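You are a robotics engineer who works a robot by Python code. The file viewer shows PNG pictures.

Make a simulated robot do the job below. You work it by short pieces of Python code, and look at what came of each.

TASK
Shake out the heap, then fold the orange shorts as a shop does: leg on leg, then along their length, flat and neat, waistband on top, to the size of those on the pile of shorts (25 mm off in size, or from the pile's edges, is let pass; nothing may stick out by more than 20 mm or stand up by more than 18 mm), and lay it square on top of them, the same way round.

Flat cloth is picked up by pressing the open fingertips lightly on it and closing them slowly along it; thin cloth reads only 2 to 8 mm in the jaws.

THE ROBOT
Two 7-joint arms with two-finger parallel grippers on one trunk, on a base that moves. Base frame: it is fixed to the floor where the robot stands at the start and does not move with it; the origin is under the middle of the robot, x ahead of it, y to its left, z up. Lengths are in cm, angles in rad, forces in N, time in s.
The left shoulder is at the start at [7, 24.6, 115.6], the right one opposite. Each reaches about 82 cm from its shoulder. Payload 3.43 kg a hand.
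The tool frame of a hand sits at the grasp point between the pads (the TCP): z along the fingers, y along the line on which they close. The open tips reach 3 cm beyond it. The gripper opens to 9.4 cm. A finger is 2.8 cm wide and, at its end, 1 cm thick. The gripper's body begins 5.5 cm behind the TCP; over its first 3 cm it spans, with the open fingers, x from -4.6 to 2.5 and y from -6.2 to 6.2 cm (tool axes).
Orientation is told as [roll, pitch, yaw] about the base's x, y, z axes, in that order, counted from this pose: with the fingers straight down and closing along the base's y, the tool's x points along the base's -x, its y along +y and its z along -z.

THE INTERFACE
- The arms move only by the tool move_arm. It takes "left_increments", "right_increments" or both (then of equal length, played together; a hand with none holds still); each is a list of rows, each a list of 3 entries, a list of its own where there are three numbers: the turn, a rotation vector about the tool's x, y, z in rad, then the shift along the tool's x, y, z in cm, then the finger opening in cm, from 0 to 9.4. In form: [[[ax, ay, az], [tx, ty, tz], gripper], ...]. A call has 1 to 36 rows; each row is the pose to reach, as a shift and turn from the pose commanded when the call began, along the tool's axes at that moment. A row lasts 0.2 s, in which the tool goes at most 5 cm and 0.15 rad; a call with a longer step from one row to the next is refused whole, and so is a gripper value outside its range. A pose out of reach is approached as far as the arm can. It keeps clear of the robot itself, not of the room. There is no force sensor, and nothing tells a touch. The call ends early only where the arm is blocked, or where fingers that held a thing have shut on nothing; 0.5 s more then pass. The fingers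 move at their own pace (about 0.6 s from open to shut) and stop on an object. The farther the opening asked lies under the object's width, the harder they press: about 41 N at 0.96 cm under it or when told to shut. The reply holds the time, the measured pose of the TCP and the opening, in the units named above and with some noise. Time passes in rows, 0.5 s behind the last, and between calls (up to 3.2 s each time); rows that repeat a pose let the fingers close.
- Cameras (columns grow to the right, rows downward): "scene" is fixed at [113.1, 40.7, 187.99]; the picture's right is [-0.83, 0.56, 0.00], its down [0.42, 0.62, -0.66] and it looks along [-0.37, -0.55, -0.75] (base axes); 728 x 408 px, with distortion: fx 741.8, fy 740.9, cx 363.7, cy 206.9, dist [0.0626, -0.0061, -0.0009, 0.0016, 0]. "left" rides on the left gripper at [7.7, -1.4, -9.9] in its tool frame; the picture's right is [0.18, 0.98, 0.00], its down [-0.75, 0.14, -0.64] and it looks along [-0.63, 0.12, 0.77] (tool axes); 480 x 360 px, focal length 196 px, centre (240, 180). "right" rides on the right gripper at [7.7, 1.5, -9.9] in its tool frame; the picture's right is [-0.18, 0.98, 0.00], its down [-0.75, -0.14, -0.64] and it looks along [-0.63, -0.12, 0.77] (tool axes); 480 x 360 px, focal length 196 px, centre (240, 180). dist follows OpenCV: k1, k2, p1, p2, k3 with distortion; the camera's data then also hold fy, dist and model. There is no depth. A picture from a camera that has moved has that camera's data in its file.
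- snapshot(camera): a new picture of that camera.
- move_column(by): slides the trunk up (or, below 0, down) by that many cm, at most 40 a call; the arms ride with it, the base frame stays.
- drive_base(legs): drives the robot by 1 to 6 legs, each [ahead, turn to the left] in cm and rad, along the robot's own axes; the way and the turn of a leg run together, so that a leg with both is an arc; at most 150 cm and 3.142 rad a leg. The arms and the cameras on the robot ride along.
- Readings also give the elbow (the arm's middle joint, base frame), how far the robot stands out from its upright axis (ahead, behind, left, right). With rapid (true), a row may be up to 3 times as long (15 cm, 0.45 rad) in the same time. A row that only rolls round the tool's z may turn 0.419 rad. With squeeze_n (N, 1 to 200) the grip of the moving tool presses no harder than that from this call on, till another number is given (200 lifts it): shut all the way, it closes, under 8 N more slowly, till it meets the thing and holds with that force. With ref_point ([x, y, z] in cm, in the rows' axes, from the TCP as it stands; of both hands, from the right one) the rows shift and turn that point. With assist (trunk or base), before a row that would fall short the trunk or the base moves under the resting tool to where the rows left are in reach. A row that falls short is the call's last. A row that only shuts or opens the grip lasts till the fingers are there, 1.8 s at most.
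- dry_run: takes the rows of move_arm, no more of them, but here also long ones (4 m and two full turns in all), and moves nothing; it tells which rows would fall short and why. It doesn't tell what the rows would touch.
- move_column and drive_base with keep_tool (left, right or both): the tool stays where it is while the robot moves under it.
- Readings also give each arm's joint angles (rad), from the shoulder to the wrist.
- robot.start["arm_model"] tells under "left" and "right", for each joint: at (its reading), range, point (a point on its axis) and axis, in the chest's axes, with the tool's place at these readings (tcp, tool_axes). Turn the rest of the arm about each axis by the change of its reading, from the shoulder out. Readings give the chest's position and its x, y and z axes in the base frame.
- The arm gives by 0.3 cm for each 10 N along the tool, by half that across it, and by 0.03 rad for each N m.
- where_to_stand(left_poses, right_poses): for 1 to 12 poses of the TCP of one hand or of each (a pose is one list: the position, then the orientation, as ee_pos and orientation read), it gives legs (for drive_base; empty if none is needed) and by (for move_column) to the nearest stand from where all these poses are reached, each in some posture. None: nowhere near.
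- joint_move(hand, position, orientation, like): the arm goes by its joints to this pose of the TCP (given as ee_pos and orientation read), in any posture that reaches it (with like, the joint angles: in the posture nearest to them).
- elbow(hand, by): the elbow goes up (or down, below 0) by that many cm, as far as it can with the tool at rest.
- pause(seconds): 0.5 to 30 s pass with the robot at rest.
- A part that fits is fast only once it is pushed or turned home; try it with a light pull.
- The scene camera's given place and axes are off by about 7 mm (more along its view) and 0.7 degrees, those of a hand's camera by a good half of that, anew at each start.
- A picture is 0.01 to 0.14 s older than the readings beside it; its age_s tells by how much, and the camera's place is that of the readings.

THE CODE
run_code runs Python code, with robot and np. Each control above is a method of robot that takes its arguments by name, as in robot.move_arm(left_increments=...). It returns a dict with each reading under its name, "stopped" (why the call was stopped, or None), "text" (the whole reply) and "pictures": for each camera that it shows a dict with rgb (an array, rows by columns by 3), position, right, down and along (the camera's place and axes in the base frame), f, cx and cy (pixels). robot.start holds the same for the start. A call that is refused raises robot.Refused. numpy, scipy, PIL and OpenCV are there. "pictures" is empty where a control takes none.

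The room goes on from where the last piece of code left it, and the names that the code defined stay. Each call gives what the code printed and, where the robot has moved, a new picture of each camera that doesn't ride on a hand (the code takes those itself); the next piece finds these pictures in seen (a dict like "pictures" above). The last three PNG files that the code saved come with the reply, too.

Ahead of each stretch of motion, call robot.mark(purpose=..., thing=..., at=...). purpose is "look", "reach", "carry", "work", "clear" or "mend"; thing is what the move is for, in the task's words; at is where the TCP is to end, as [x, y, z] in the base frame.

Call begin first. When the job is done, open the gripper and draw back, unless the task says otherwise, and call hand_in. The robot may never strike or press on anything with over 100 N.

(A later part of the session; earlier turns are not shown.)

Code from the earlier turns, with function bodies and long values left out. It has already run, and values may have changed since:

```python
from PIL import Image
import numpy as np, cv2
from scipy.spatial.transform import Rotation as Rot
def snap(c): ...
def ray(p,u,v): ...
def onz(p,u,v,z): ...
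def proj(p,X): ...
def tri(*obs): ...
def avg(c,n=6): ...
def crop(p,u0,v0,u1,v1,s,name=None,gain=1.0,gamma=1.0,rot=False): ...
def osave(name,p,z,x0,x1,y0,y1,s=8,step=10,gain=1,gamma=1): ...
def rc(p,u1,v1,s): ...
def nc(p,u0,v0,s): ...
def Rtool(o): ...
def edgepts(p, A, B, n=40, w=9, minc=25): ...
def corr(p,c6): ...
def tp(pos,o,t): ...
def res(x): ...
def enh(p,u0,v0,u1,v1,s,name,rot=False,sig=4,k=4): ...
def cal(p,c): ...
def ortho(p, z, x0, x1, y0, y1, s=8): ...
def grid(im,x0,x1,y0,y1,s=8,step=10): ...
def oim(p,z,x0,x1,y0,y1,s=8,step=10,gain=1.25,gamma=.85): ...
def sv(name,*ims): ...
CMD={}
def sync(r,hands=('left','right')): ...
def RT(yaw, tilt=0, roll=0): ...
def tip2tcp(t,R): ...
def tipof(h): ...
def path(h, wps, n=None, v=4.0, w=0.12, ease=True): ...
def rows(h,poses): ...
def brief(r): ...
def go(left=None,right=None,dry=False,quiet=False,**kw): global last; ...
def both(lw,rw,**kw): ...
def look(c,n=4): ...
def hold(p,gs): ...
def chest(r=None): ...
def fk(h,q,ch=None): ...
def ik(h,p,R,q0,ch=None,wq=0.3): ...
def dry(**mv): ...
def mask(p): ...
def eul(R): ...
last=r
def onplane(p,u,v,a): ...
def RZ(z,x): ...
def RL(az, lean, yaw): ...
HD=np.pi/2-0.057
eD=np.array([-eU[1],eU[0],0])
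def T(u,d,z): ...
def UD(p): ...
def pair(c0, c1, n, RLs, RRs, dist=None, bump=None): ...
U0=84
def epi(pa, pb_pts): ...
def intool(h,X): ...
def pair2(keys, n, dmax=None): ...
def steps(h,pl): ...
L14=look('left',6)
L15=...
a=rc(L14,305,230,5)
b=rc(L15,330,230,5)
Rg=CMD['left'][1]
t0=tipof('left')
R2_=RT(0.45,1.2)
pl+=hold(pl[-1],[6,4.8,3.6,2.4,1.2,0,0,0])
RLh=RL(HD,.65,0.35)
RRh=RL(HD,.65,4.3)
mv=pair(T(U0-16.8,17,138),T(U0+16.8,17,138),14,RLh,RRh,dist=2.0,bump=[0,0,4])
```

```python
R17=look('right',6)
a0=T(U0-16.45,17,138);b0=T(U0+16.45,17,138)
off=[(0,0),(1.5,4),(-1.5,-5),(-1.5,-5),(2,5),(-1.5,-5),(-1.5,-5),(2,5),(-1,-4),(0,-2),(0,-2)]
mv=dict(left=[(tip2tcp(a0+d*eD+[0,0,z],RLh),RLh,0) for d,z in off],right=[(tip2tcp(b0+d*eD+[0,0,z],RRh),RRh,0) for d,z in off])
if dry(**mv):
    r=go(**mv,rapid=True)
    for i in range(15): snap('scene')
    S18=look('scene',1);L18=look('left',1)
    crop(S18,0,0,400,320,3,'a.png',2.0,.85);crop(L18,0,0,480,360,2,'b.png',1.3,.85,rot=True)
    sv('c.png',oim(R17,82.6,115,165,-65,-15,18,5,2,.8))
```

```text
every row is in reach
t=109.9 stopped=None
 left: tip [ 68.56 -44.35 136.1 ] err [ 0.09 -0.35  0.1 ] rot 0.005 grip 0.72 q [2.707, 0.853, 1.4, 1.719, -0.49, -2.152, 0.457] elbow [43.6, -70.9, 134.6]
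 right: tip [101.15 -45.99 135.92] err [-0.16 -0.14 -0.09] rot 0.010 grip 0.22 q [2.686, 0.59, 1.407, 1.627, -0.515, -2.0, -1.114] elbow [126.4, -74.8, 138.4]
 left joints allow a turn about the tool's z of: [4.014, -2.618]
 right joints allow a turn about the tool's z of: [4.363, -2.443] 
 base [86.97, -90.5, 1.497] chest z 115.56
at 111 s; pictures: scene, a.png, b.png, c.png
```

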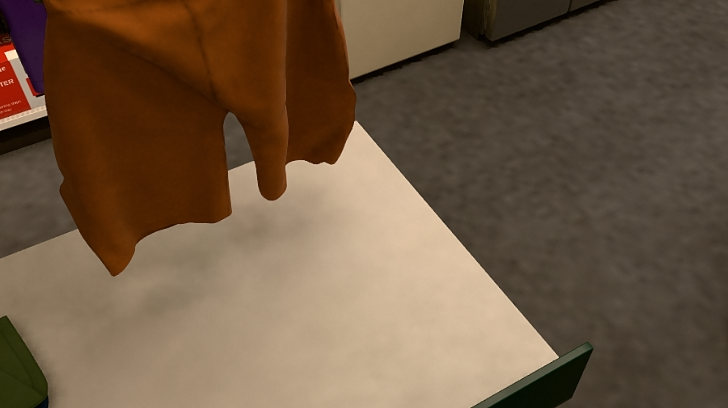

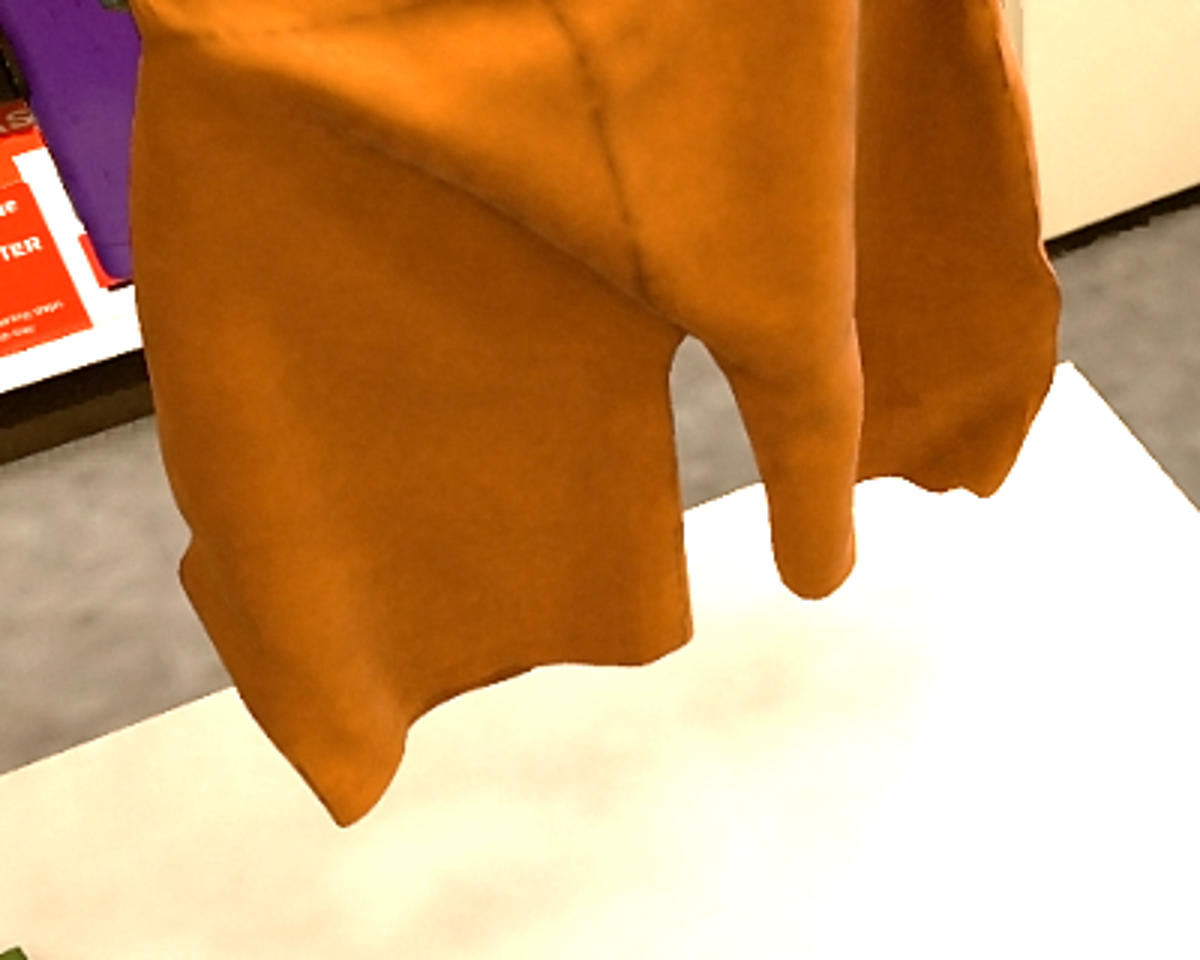

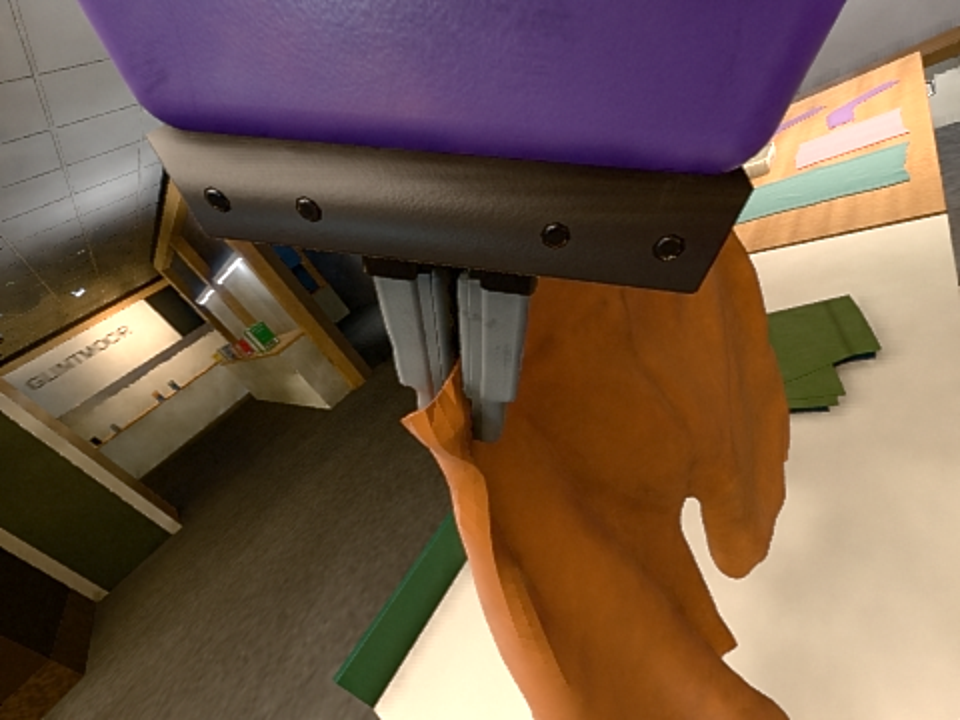

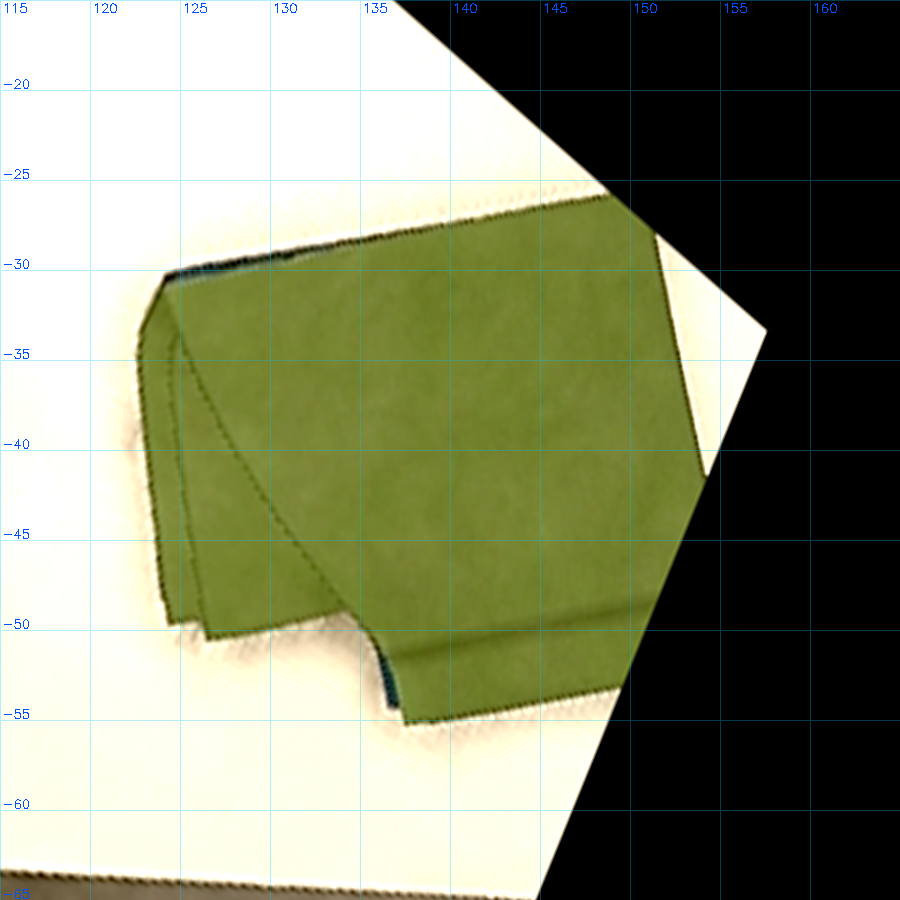

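```python
U0=85
def keyp(t,d,z,lean,hw=16.4,yl=.35,yr=4.3): return (t,T(U0-hw,d,z),RL(HD,lean,yl),T(U0+hw,d,z),RL(HD,lean,yr))
ks=[(3,135,.4),(-4,129,.2),(-5,116,.0),(0,103,-.15),(12,93,-.05),(28,88,.2),(42,86,.5)]
pts=np.array([(17,136)]+[k[:2] for k in ks],float);tt=np.cumsum(np.linalg.norm(np.diff(pts,axis=0),axis=1))
mv=pair2([keyp(t,*k) for t,k in zip(tt,ks)],34,32.8)
print(tt[-1],steps('left',mv['left']),steps('right',mv['right']));dry(**mv)
```

```text
96.74769598228497 (np.float64(3.21), 0.064) (np.float64(3.21), 0.064)
left hand would fall short: row 16 (row 16: joint 4 at its end (1 is at the shoulder); short by 3.2 cm and 0.035 rad; another posture of the arm reaches the last pose; with assist the robot looks for a place from which the rows are in reach)
at 114 s; pictures: scene
```

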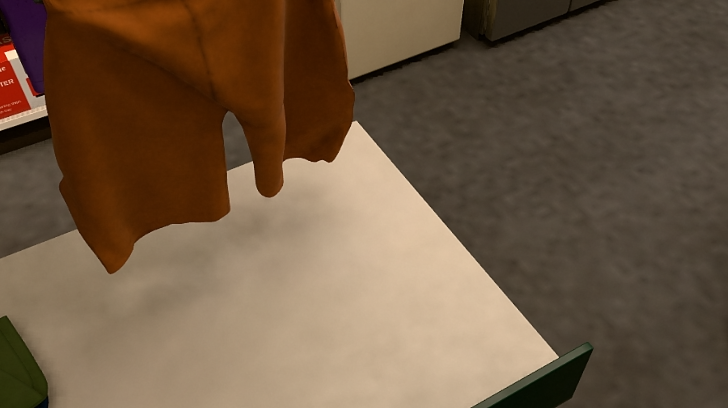

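```python
ks=[(3,135,.3),(-6,131,-.05),(-7,120,-.3),(-1,105,-.4),(11,94,-.2),(27,88,.15),(42,86,.5)]
pts=np.array([(17,136)]+[k[:2] for k in ks],float);tt=np.cumsum(np.linalg.norm(np.diff(pts,axis=0),axis=1))
mv=pair2([keyp(t,*k) for t,k in zip(tt,ks)],36,32.8)
print(tt[-1],steps('left',mv['left']),steps('right',mv['right']));dry(**mv)
```

```text
99.5849561251614 (np.float64(3.27), 0.102) (np.float64(3.27), 0.102)
left hand would fall short: row 8, 9 (row 8: joint 1, 6 at its end (1 is at the shoulder); short by 1.8 cm and 0.07 rad; another posture of the arm reaches the last pose; with assist the robot looks for a place from which the rows are in reach)
at 114 s; pictures: scene
```

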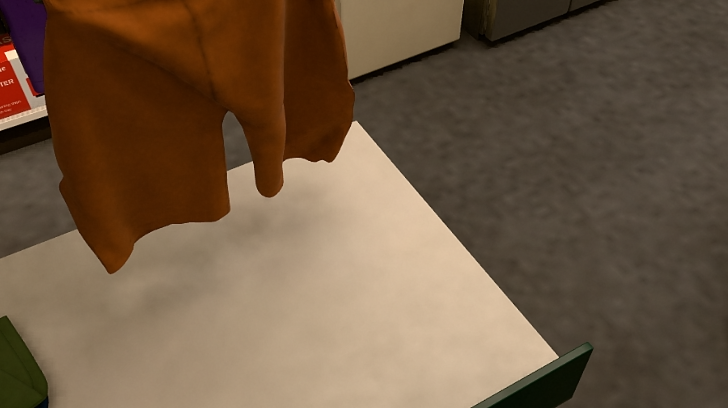

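```python
ks=[(3,133,.5),(-5,127,.25),(-6,117,-.08),(-1,105,-.35),(11,94,-.2),(27,88,.15),(42,86,.5)]
pts=np.array([(17,136)]+[k[:2] for k in ks],float);tt=np.cumsum(np.linalg.norm(np.diff(pts,axis=0),axis=1))
mv=pair2([keyp(t,*k) for t,k in zip(tt,ks)],36,32.8)
print(tt[-1],steps('left',mv['left']),steps('right',mv['right']))
if dry(**mv):
    robot.mark(purpose='work',thing='orange shorts (lay out flat)',at=mv['right'][-1][0].round(1).tolist())
    r=go(**mv)
    S19=look('scene',4);R19=look('right',3);L19=look('left',3)
    sv('a.png',oim(S19,80.5,45,125,-70,0,12,5,1.5))
    crop(R19,0,0,480,360,2,'b.png',1.3,.85,rot=True);crop(L19,0,0,480,360,2,'c.png',1.3,.85,rot=True)
```

```text
95.86727072155357 (np.float64(3.02), 0.091) (np.float64(3.02), 0.091)
every row is in reach
t=121.5 stopped=None
 left: tip [ 71.02 -19.24  86.2 ] err [ 0.06 -0.14  0.21] rot 0.003 grip 0.68 q [1.48, 0.616, 1.412, 1.286, -1.644, -1.157, -0.002] elbow [50.3, -55.6, 113.0]
 right: tip [103.55 -20.99  85.99] err [-0.14 -0.04 -0.01] rot 0.008 grip 0.22 q [1.538, 0.37, 1.3, 1.157, -1.595, -1.124, -1.536] elbow [121.7, -58.1, 114.0]
 left joints allow a turn about the tool's z of: [2.967, -2.967]
 right joints allow a turn about the tool's z of: [4.538, -1.396] 
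 base [86.97, -90.5, 1.497] chest z 115.7
at 122 s; pictures: scene, a.png, b.png, c.png
```

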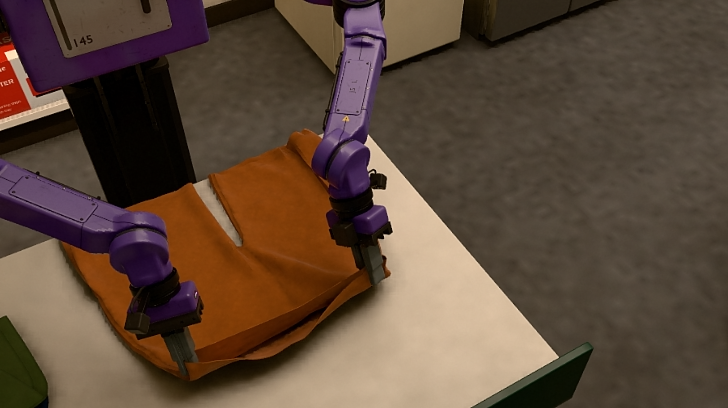

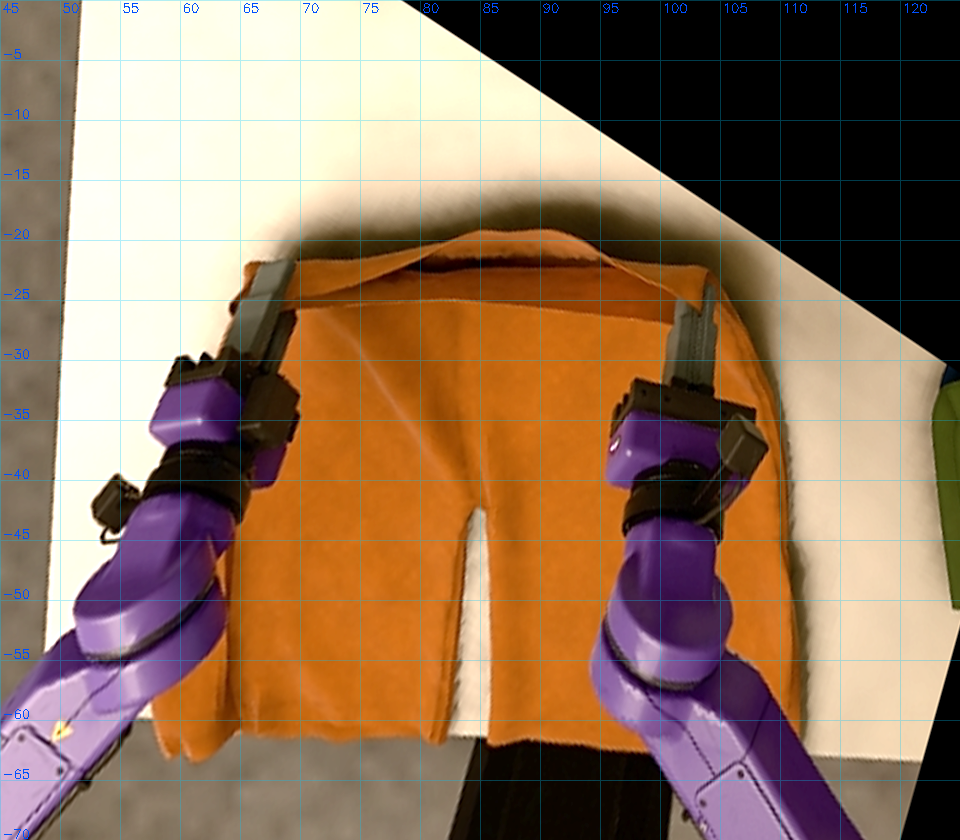

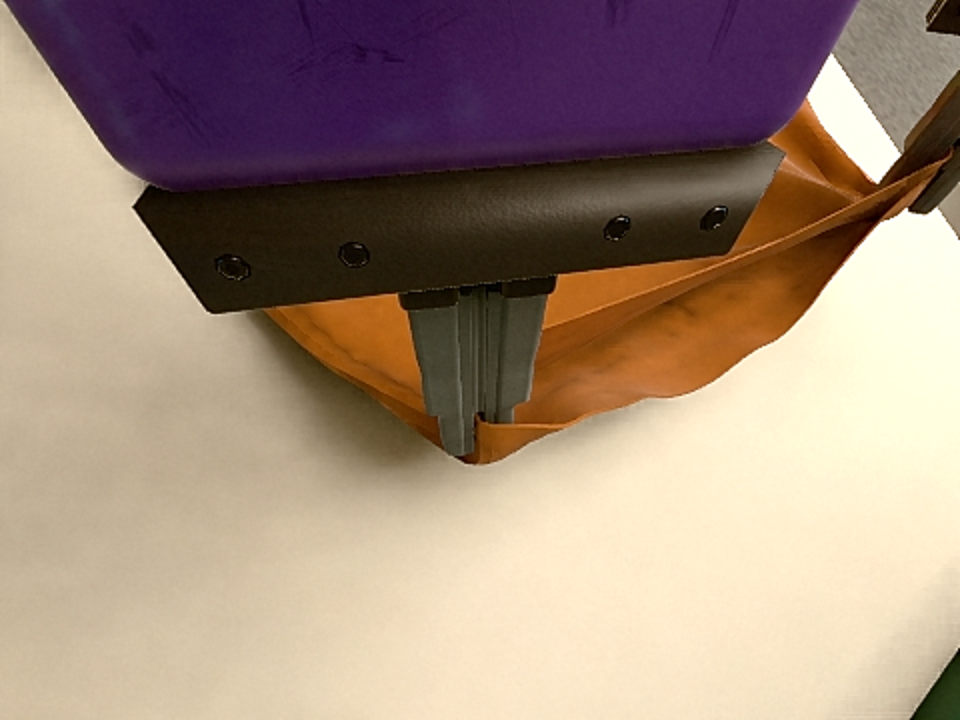

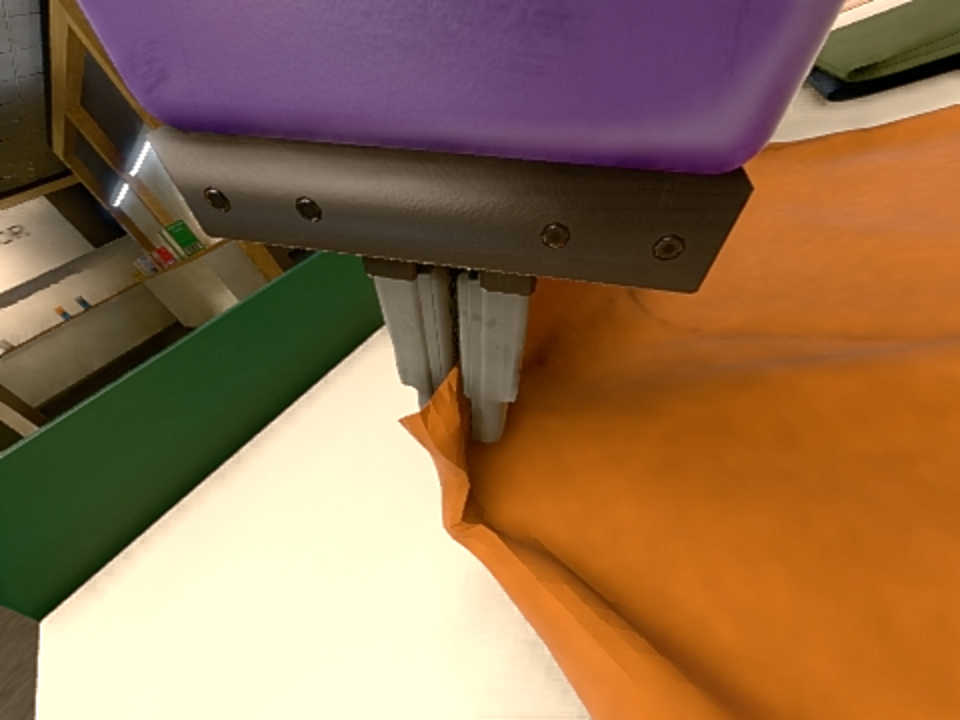

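```python
def rebase(r0,r1):
    # commanded poses ride with the base
    x0,y0,h0=r0['robot x, y, heading'];x1,y1,h1=r1['robot x, y, heading']
    Q=Rot.from_euler('z',h1-h0).as_matrix()
    for h in CMD:
        e0=np.array(r0[h+'_ee_pos']);e1=np.array(r1[h+'_ee_pos'])
        Qh=Rtool(r1[h+'_orientation'])@Rtool(r0[h+'_orientation']).T
        CMD[h][0]=e1+Q@(CMD[h][0]-e0);CMD[h][1]=Q@CMD[h][1]
r0=last;r=robot.drive_base(legs=[[8,0]]);last=r;rebase(r0,r);brief(r)
print(UD(tipof('left')),UD(tipof('right')),UD(list(r['robot x, y, heading'])))
S20=look('scene',4)
sv('a.png',oim(S20,80.5,45,125,-70,0,12,5,1.5));crop(S20,30,100,430,408,3,'b.png',1.6,.85)
```

```text
t=123.5 stopped=None
 left: tip [ 71.69 -11.39  86.27] err [ 0.06 -0.14  0.21] rot 0.004 grip 0.68 q [1.48, 0.618, 1.412, 1.288, -1.648, -1.155, 0.0] elbow [50.9, -47.7, 113.0]
 right: tip [104.22 -13.21  86.08] err [-0.14 -0.04 -0.01] rot 0.008 grip 0.22 q [1.538, 0.37, 1.3, 1.161, -1.597, -1.124, -1.532] elbow [122.4, -50.3, 114.0] 
 base [87.08, -82.96, 1.493] chest z 115.7
[68.829 49.866 86.06 ] [101.632  49.805  86.08 ] [ 88.333 -20.842   1.493]
at 124 s; pictures: scene, a.png, b.png
```

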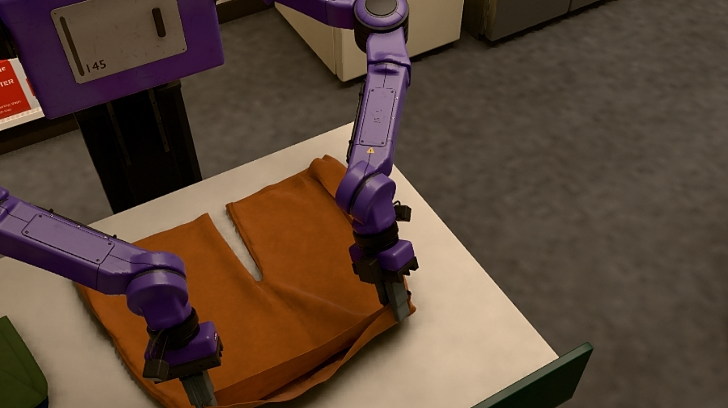

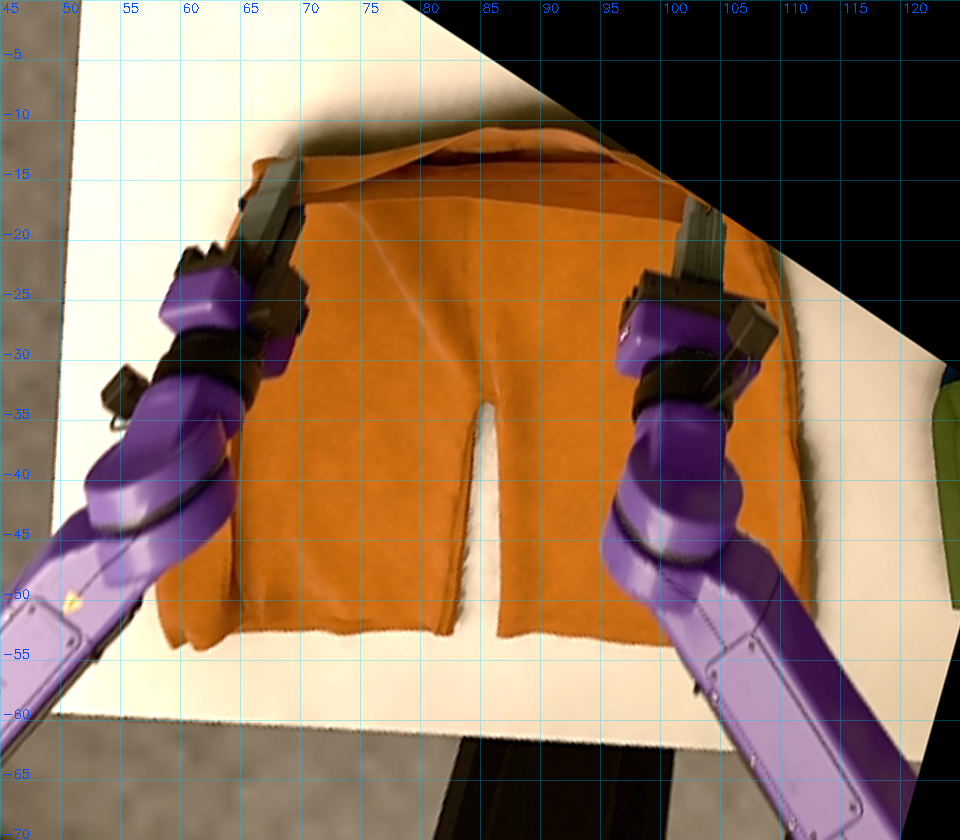

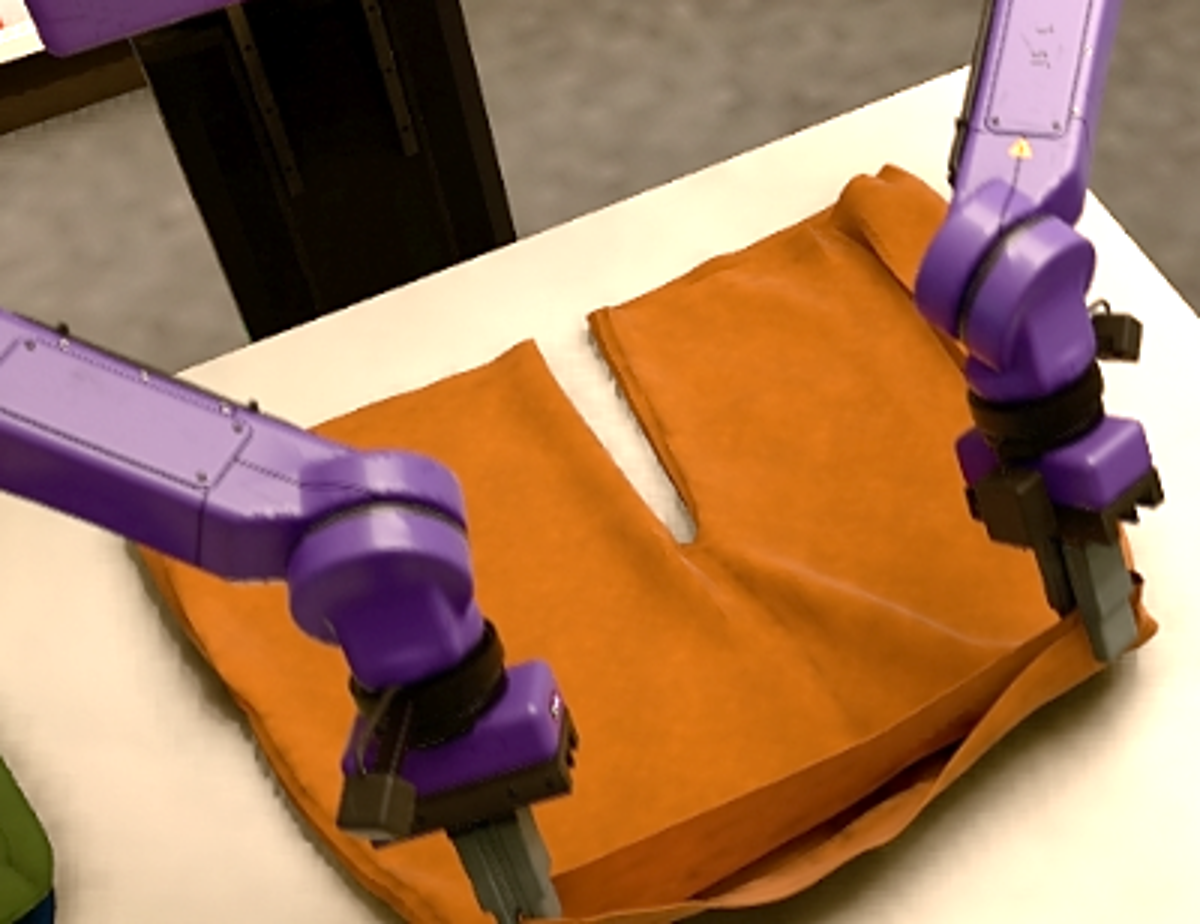

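```python
def wl(u,d,z,lean,yaw,g,az=None): return (T(u,d,z),RL(HD if az is None else az,lean,yaw),g)
mv=both([wl(68.7,50.5,83,.4,.35,0)],[wl(101.5,50.5,83,.4,4.3,0)],v=1.5,w=.06)
CM={h:list(CMD[h]) for h in CMD}
for h in mv: mv[h]+=hold(mv[h][-1],[1.5,2.6]);CMD[h]=list(mv[h][-1])
m2=both([wl(68.2,53,83.3,.45,.35,2.8),wl(67,56,86,.55,.4,3),wl(65,50,97,.45,.7,4),wl(59,14,94,-.1,HD,6)],
        [wl(101.8,53,83.3,.45,4.3,2.6),wl(102,56.5,86,.6,4.3,2.6),wl(104,50,97,.45,4.4,4),wl(110,14,94,-.1,HD+np.pi,6)],v=3.3,w=.1)
CMD.update(CM)
for h in mv: mv[h]+=m2[h]
print(len(mv['left']),steps('left',mv['left']),steps('right',mv['right']))
if dry(**mv):
    robot.mark(purpose='clear',thing='orange shorts (let go of the waistband, on to the hems)',at=mv['right'][-1][0].round(1).tolist())
    r=go(**mv)
    S21=look('scene',6);R21=look('right',4);L21=look('left',4)
    sv('a.png',oim(S21,80.5,45,125,-70,0,12,5,1.5))
    crop(R21,0,0,480,360,2,'b.png',1.3,.85,rot=True);crop(L21,0,0,480,360,2,'c.png',1.3,.85,rot=True)
```

```text
25 (np.float64(4.0), 0.085) (np.float64(4.02), 0.089)
every row is in reach
t=130.5 stopped=None
 left: tip [ 59.93 -46.61  94.16] err [ 0.14 -0.12  0.16] rot 0.007 grip 6.12 q [1.979, 1.503, 1.171, 2.36, -0.819, -1.983, 1.529] elbow [35.1, -66.9, 116.4]
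 right: tip [110.68 -49.39  93.73] err [-0.    0.   -0.27] rot 0.008 grip 6.08 q [1.895, 1.154, 1.237, 2.332, -0.85, -1.801, -1.454] elbow [138.8, -65.7, 119.3]
 left joints allow a turn about the tool's z of: [4.538, -1.396]
 right joints allow a turn about the tool's z of: [6.109, -1.571] 
 base [87.08, -82.95, 1.493] chest z 115.62
at 131 s; pictures: scene, a.png, b.png, c.png
```

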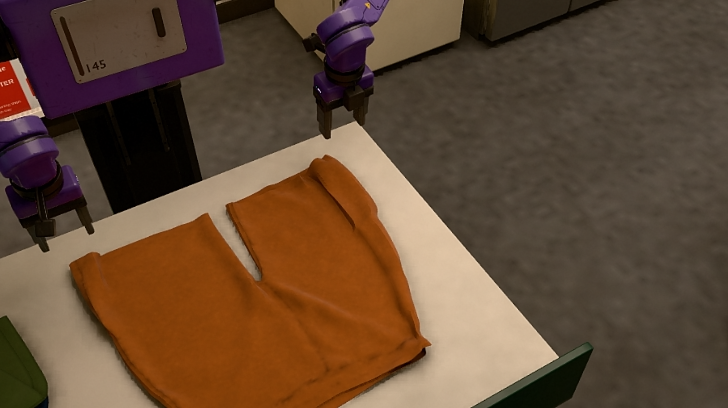

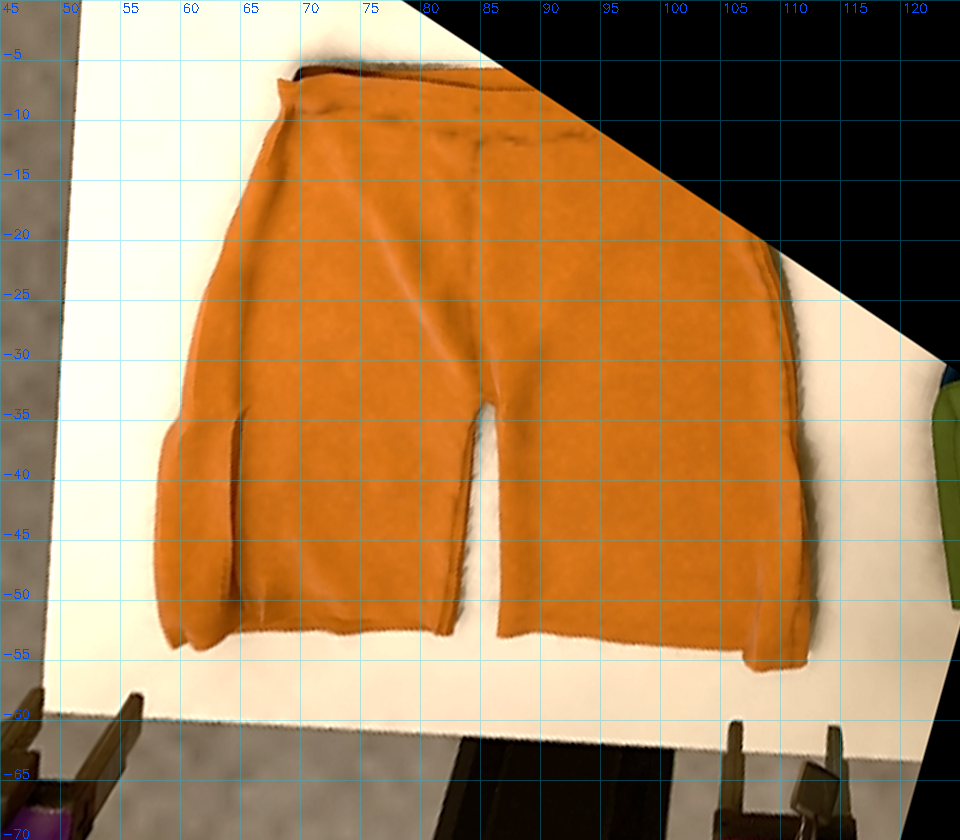

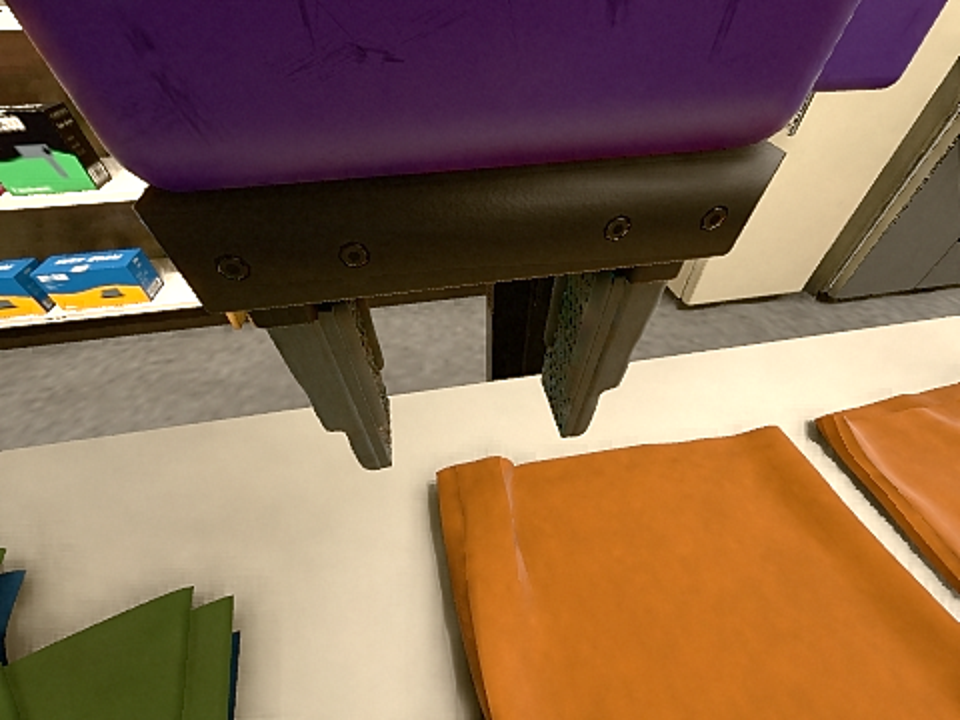

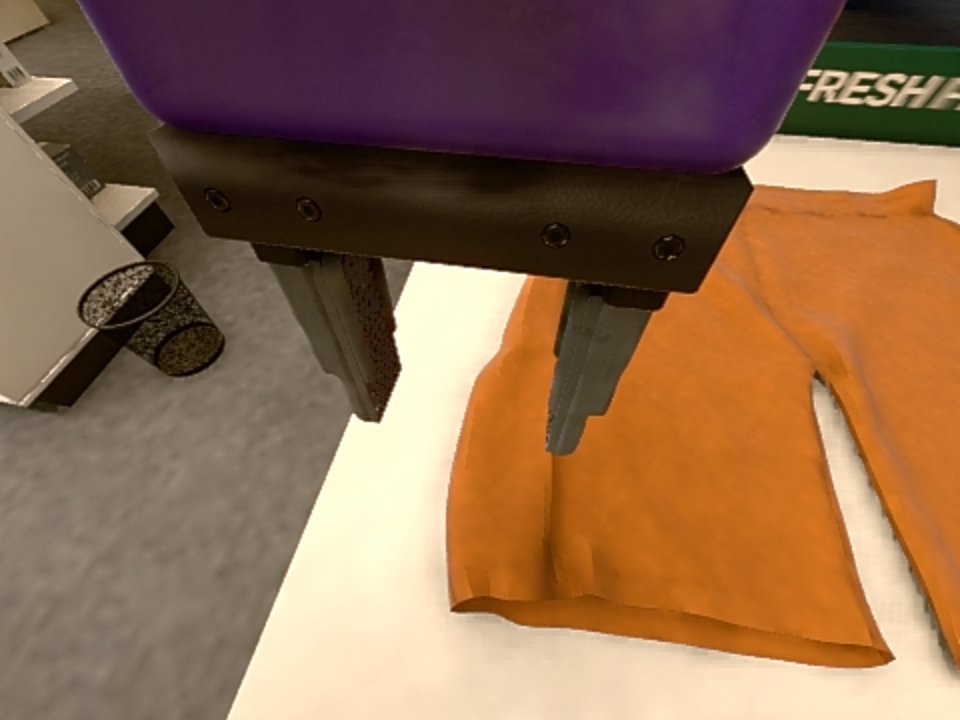

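```python
S21=look('scene',12);R21=look('right',10);L21=look('left',10)
crop(S21,50,140,450,408,3.4,'a.png',1.6,.95);enh(S21,50,140,450,408,3.4,'b.png',False,5,5)
im1=crop(L21,20,15,280,290,3.2,None,1.1,1.1,rot=True);im2=crop(R21,0,0,275,165,3.2,None,1.1,1.1,rot=True)
W=Image.new('RGB',(im1.width+im2.width,im1.height));W.paste(im1,(0,0));W.paste(im2,(im1.width,0));W.save('c.png')
```

```text
at 131 s; pictures: a.png, b.png, c.png
```

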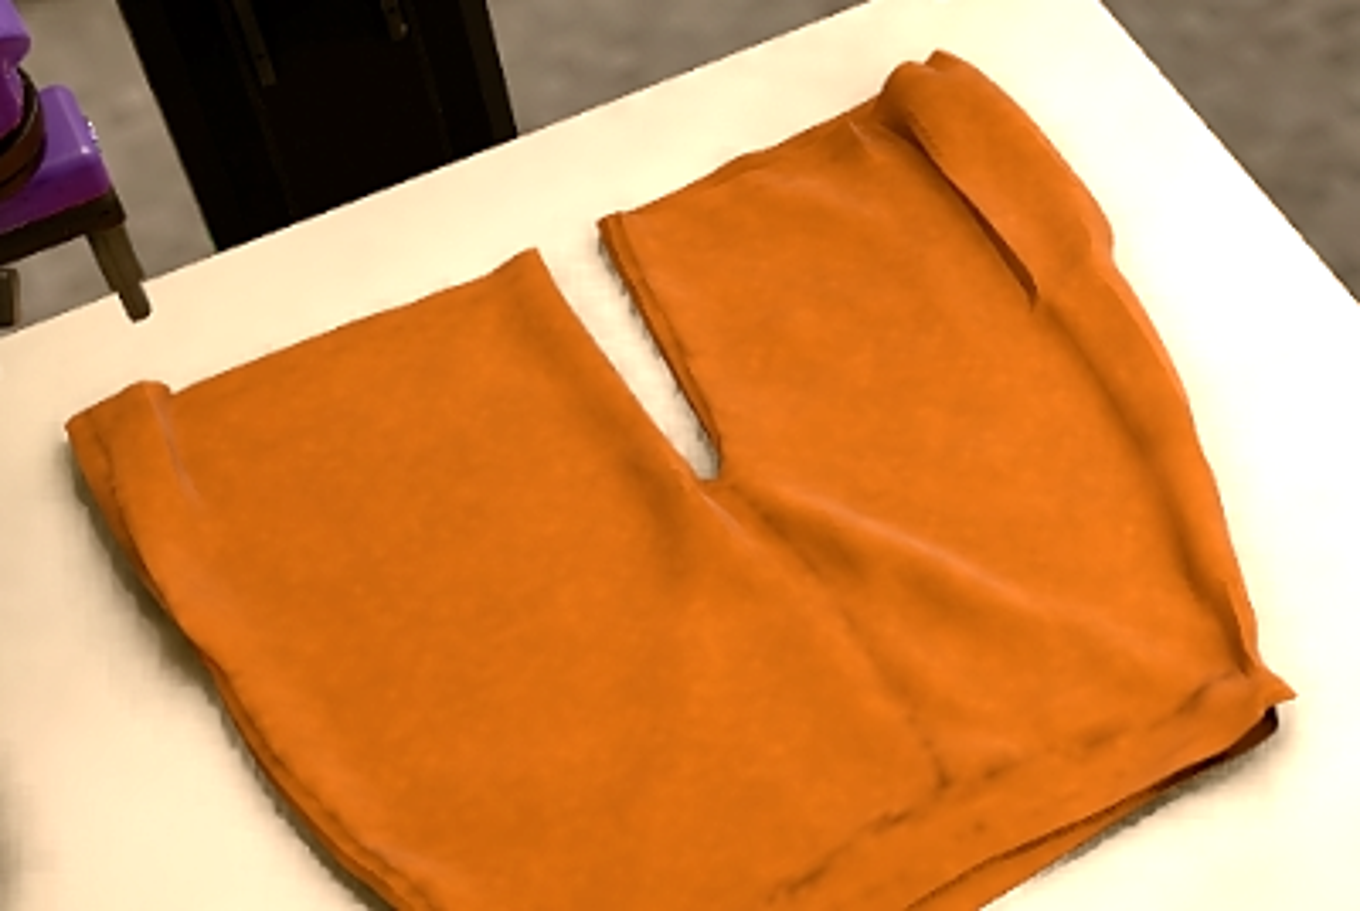

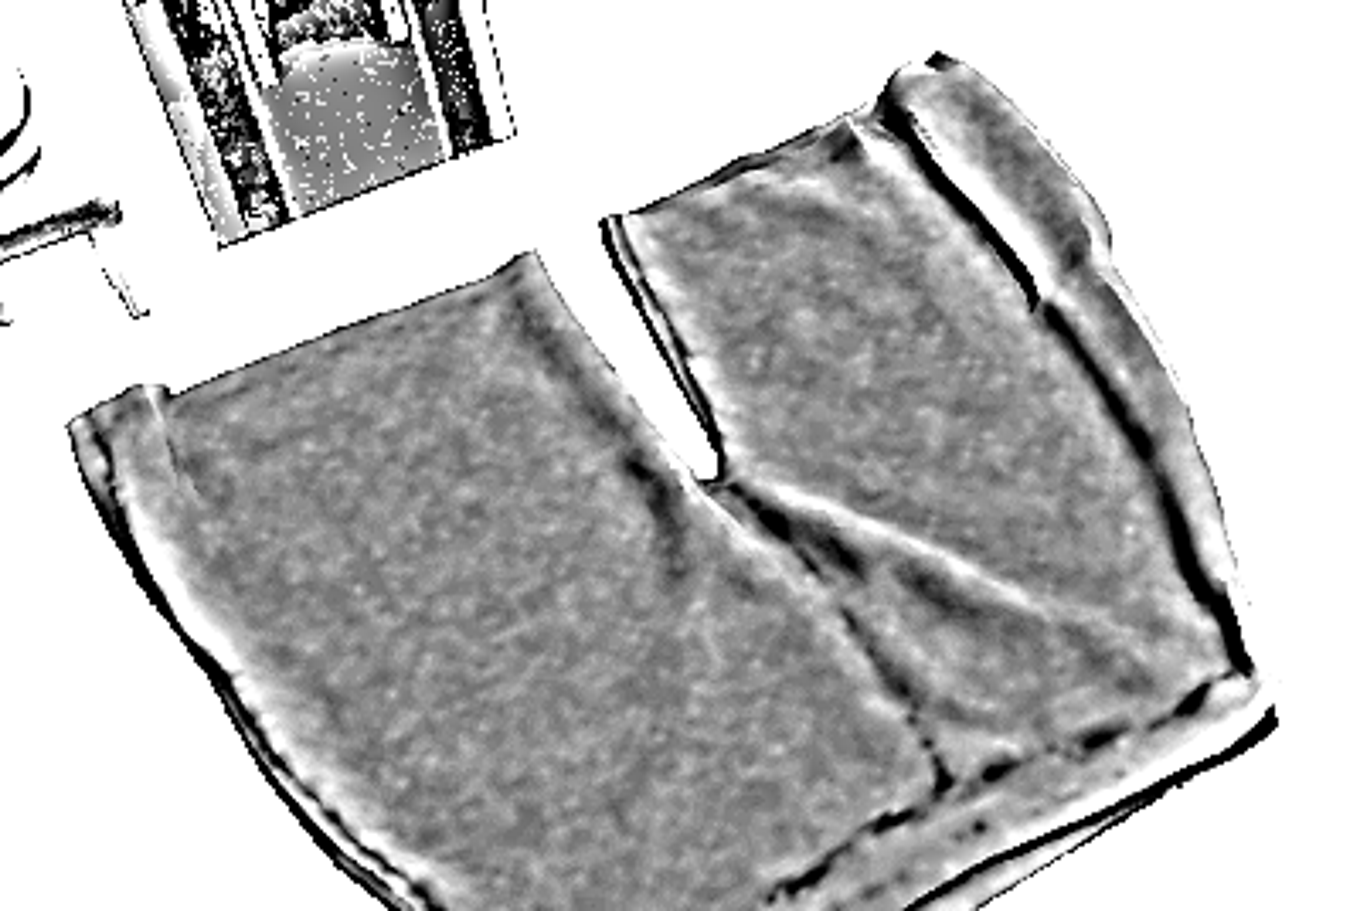

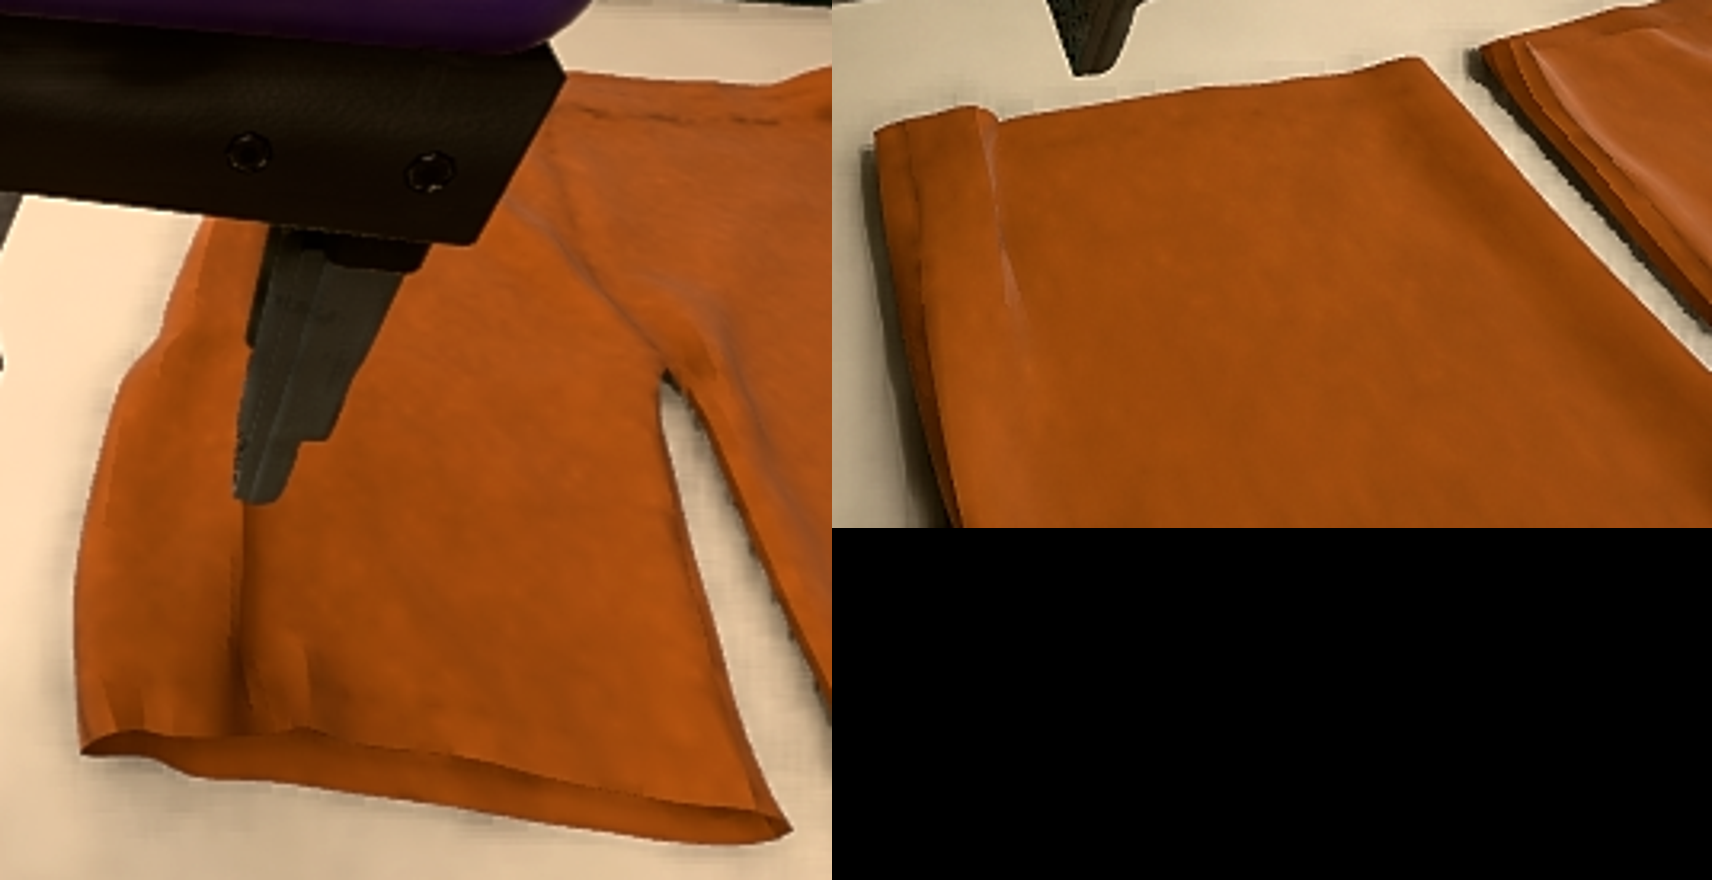

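```python
a=rc(L21,280,290,3.2);b=nc(S21,50,140,3.4);c_=rc(R21,275,165,3.2)
def show(nm,*o):
    X,e=tri(*o);print(nm,X,UD(X).round(1),e)
show('L hem corner',a(82,752),b(938,52))
show('L hump',a(135,731),b(912,62))
show('L hump2',a(190,738),b(892,78))
show('L valley',a(245,736),b(878,100))
show('L inner',a(792,829),b(600,220))
show('L inner top',a(755,806),b(622,213))
show('L bulge',a(122,378),b(1112,245))
show('crotch',a(668,370),b(710,482))
show('R hem corner',c_(877-832,132),b(68,428))
show('R hump',c_(975-832,106),b(150,381))
show('R valley',c_(1000-832,120),b(172,396))
show('R inner',c_(1420-832,57),b(535,250))
show('L inner (r)',c_(1480-832,47),b(600,220))
crop(L21,0,225,130,290,9,'a.png',1.2,1,rot=True)
```

```text
L hem corner [ 59.56 -53.12  81.3 ] [59.2  7.4 81.3] [0.32, 0.32]
L hump [ 61.54 -52.37  82.18] [61.1  8.2 82.2] [0.52, 0.52]
L hump2 [ 63.28 -52.22  81.87] [62.8  8.5 81.9] [0.3, 0.3]
L valley [ 64.97 -51.7   81.41] [64.5  9.1 81.4] [0.04, 0.04]
L inner [ 82.84 -51.96  81.69] [82.3  9.9 81.7] [0.04, 0.04]
L inner top [ 81.66 -51.49  81.99] [81.1 10.3 82. ] [0.04, 0.04]
L bulge [ 58.55 -36.2   79.42] [57.2 24.2 79.4] [0.25, 0.25]
crotch [ 85.84 -33.13  80.81] [84.3 28.8 80.8] [0.17, 0.17]
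R hem corner [112.28 -55.62  79.9 ] [111.9   7.9  79.9] [0.12, 0.12]
R hump [107.68 -55.51  80.64] [107.3   7.7  80.6] [0.16, 0.16]
R valley [106.81 -54.87  79.77] [106.4   8.3  79.8] [0.1, 0.1]
R inner [ 86.6  -52.57  81.04] [86.1  9.5 81. ] [0.09, 0.09]
L inner (r) [ 82.53 -52.82  80.51] [82.1  9.  80.5] [0.1, 0.1]
at 131 s; pictures: a.png
```

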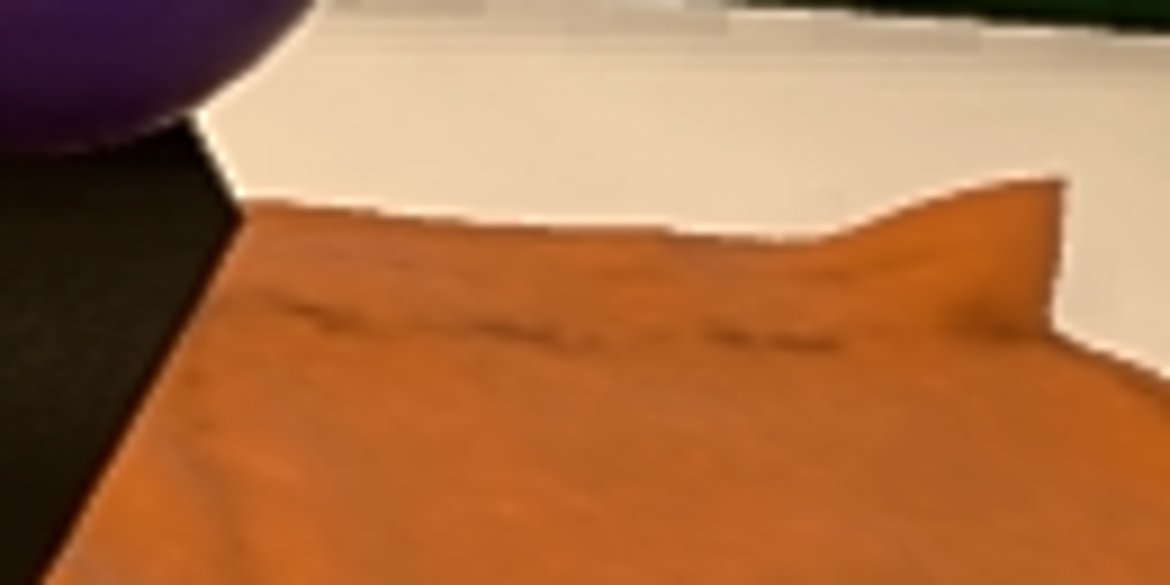

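```python
a=rc(L21,130,290,9)
for q,z in [((1065,180),83),((1065,180),82),((1052,330),81),((1052,330),80.5),((820,240),81),((1170,380),80.8)]:
    print(q,z,UD(onz(*a(*q),z)).round(1))
def virt(poses,bu,bd,hd):
    # targets as they would lie for the robot standing at (bu,bd) with heading hd, moved into the present stand
    x,y,h=last['robot x, y, heading'];B=T(bu,bd,0);Q=Rot.from_euler('z',h-hd).as_matrix()
    return [(np.array([x,y,0])+Q@(p-B),Q@R,g) for p,R,g in poses]
def P(u,d,z,R,g=0): return (tip2tcp(T(u,d,z),R),R,g)
def RS(fl,sl,yaw): # forward lean, lean to the left, yaw
    return Rot.from_rotvec(sl*eD).as_matrix()@RL(HD,fl,yaw)
bu,bd=88.3,-20.8
print('start');dry(left=virt([P(80,35,95,RS(.3,0,HD)),P(100,51,80.5,RS(.45,0,HD)),P(84,51,96,RS(.5,0,HD))],bu,bd,HD-.35),right=virt([P(111,11,85,RS(0,0,HD+np.pi)),P(111,11,80,RS(0,0,HD+np.pi)),P(84,11,104,RS(0,0,HD+np.pi))],bu,bd,HD-.35))
for th in (0,.1,.2):
  for sl in (0,.3,.6):
    print('end',th,sl);dry(left=virt([P(75,35,95,RS(.3,0,HD)),P(84,51,96,RS(.5,0,HD)),P(76,51,93,RS(.5,0,HD)),P(67,51,83,RS(.5,0,HD))],bu,bd,HD+th),right=virt([P(100,11,100,RS(0,0,HD+np.pi)),P(84,11,104,RS(0,0,HD+np.pi)),P(68,11,97,RS(0,sl/2,HD+np.pi)),P(56,11,83,RS(0,sl,HD+np.pi))],bu,bd,HD+th))
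```

```text
(1065, 180) 83 [101.4  55.4  83. ]
(1065, 180) 82 [103.   57.3  82. ]
(1052, 330) 81 [101.6  52.4  81. ]
(1052, 330) 80.5 [102.3  53.2  80.5]
(820, 240) 81 [97.6 55.4 81. ]
(1170, 380) 80.8 [103.7  51.1  80.8]
start
every row is in reach
end 0 0
right hand would fall short: row 4 (row 4: the arm would meet the robot's body; short by 15.9 cm and 0.0 rad; no clear posture reaches the last pose from here; with assist the robot looks for a place from which the rows are in reach)
end 0 0.3
right hand would fall short: row 4 (row 4: the arm would meet the robot's body; short by 6.6 cm and 0.052 rad; no clear posture reaches the last pose from here; it does with the tool turned by [0.035, 0.524, 0.0] rad about the base axes; with assist the robot looks for a place from which the rows are in reach)
end 0 0.6
every row is in reach
end 0.1 0
right hand would fall short: row 4 (row 4: the arm would meet the other arm; short by 17.9 cm and 0.0 rad; no clear posture reaches the last pose from here; it does with the tool turned by [0.087, 0.524, 0.0] rad about the base axes; with assist the robot looks for a place from which the rows are in reach)
end 0.1 0.3
right hand would fall short: row 4 (row 4: the arm would meet the robot's body; short by 1.6 cm and 0.017 rad; no clear posture reaches the last pose from here; it does with the tool turned by [0.052, 0.262, 0.0] rad about the base axes; with assist the robot looks for a place from which the rows are in reach)
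end 0.1 0.6
every row is in reach
end 0.2 0
right hand would fall short: row 1, 3, 4 (row 1: joint 4 at its end (1 is at the shoulder); short by 3.2 cm and 0.07 rad; no clear posture reaches the last pose from here; it does with the tool turned by [0.14, 0.506, 0.0] rad about the base axes; with assist the robot looks for a place from which the rows are in reach)
end 0.2 0.3
right hand would fall short: row 1, 3, 4 (row 1: joint 4 at its end (1 is at the shoulder); short by 3.2 cm and 0.07 rad; another posture of the arm reaches the last pose; with assist the robot looks for a place from which the rows are in reach)
end 0.2 0.6
right hand would fall short: row 1 (row 1: joint 4 at its end (1 is at the shoulder); short by 3.2 cm and 0.07 rad; another posture of the arm reaches the last pose; with assist the robot looks for a place from which the rows are in reach)
at 131 s; pictures: scene
```

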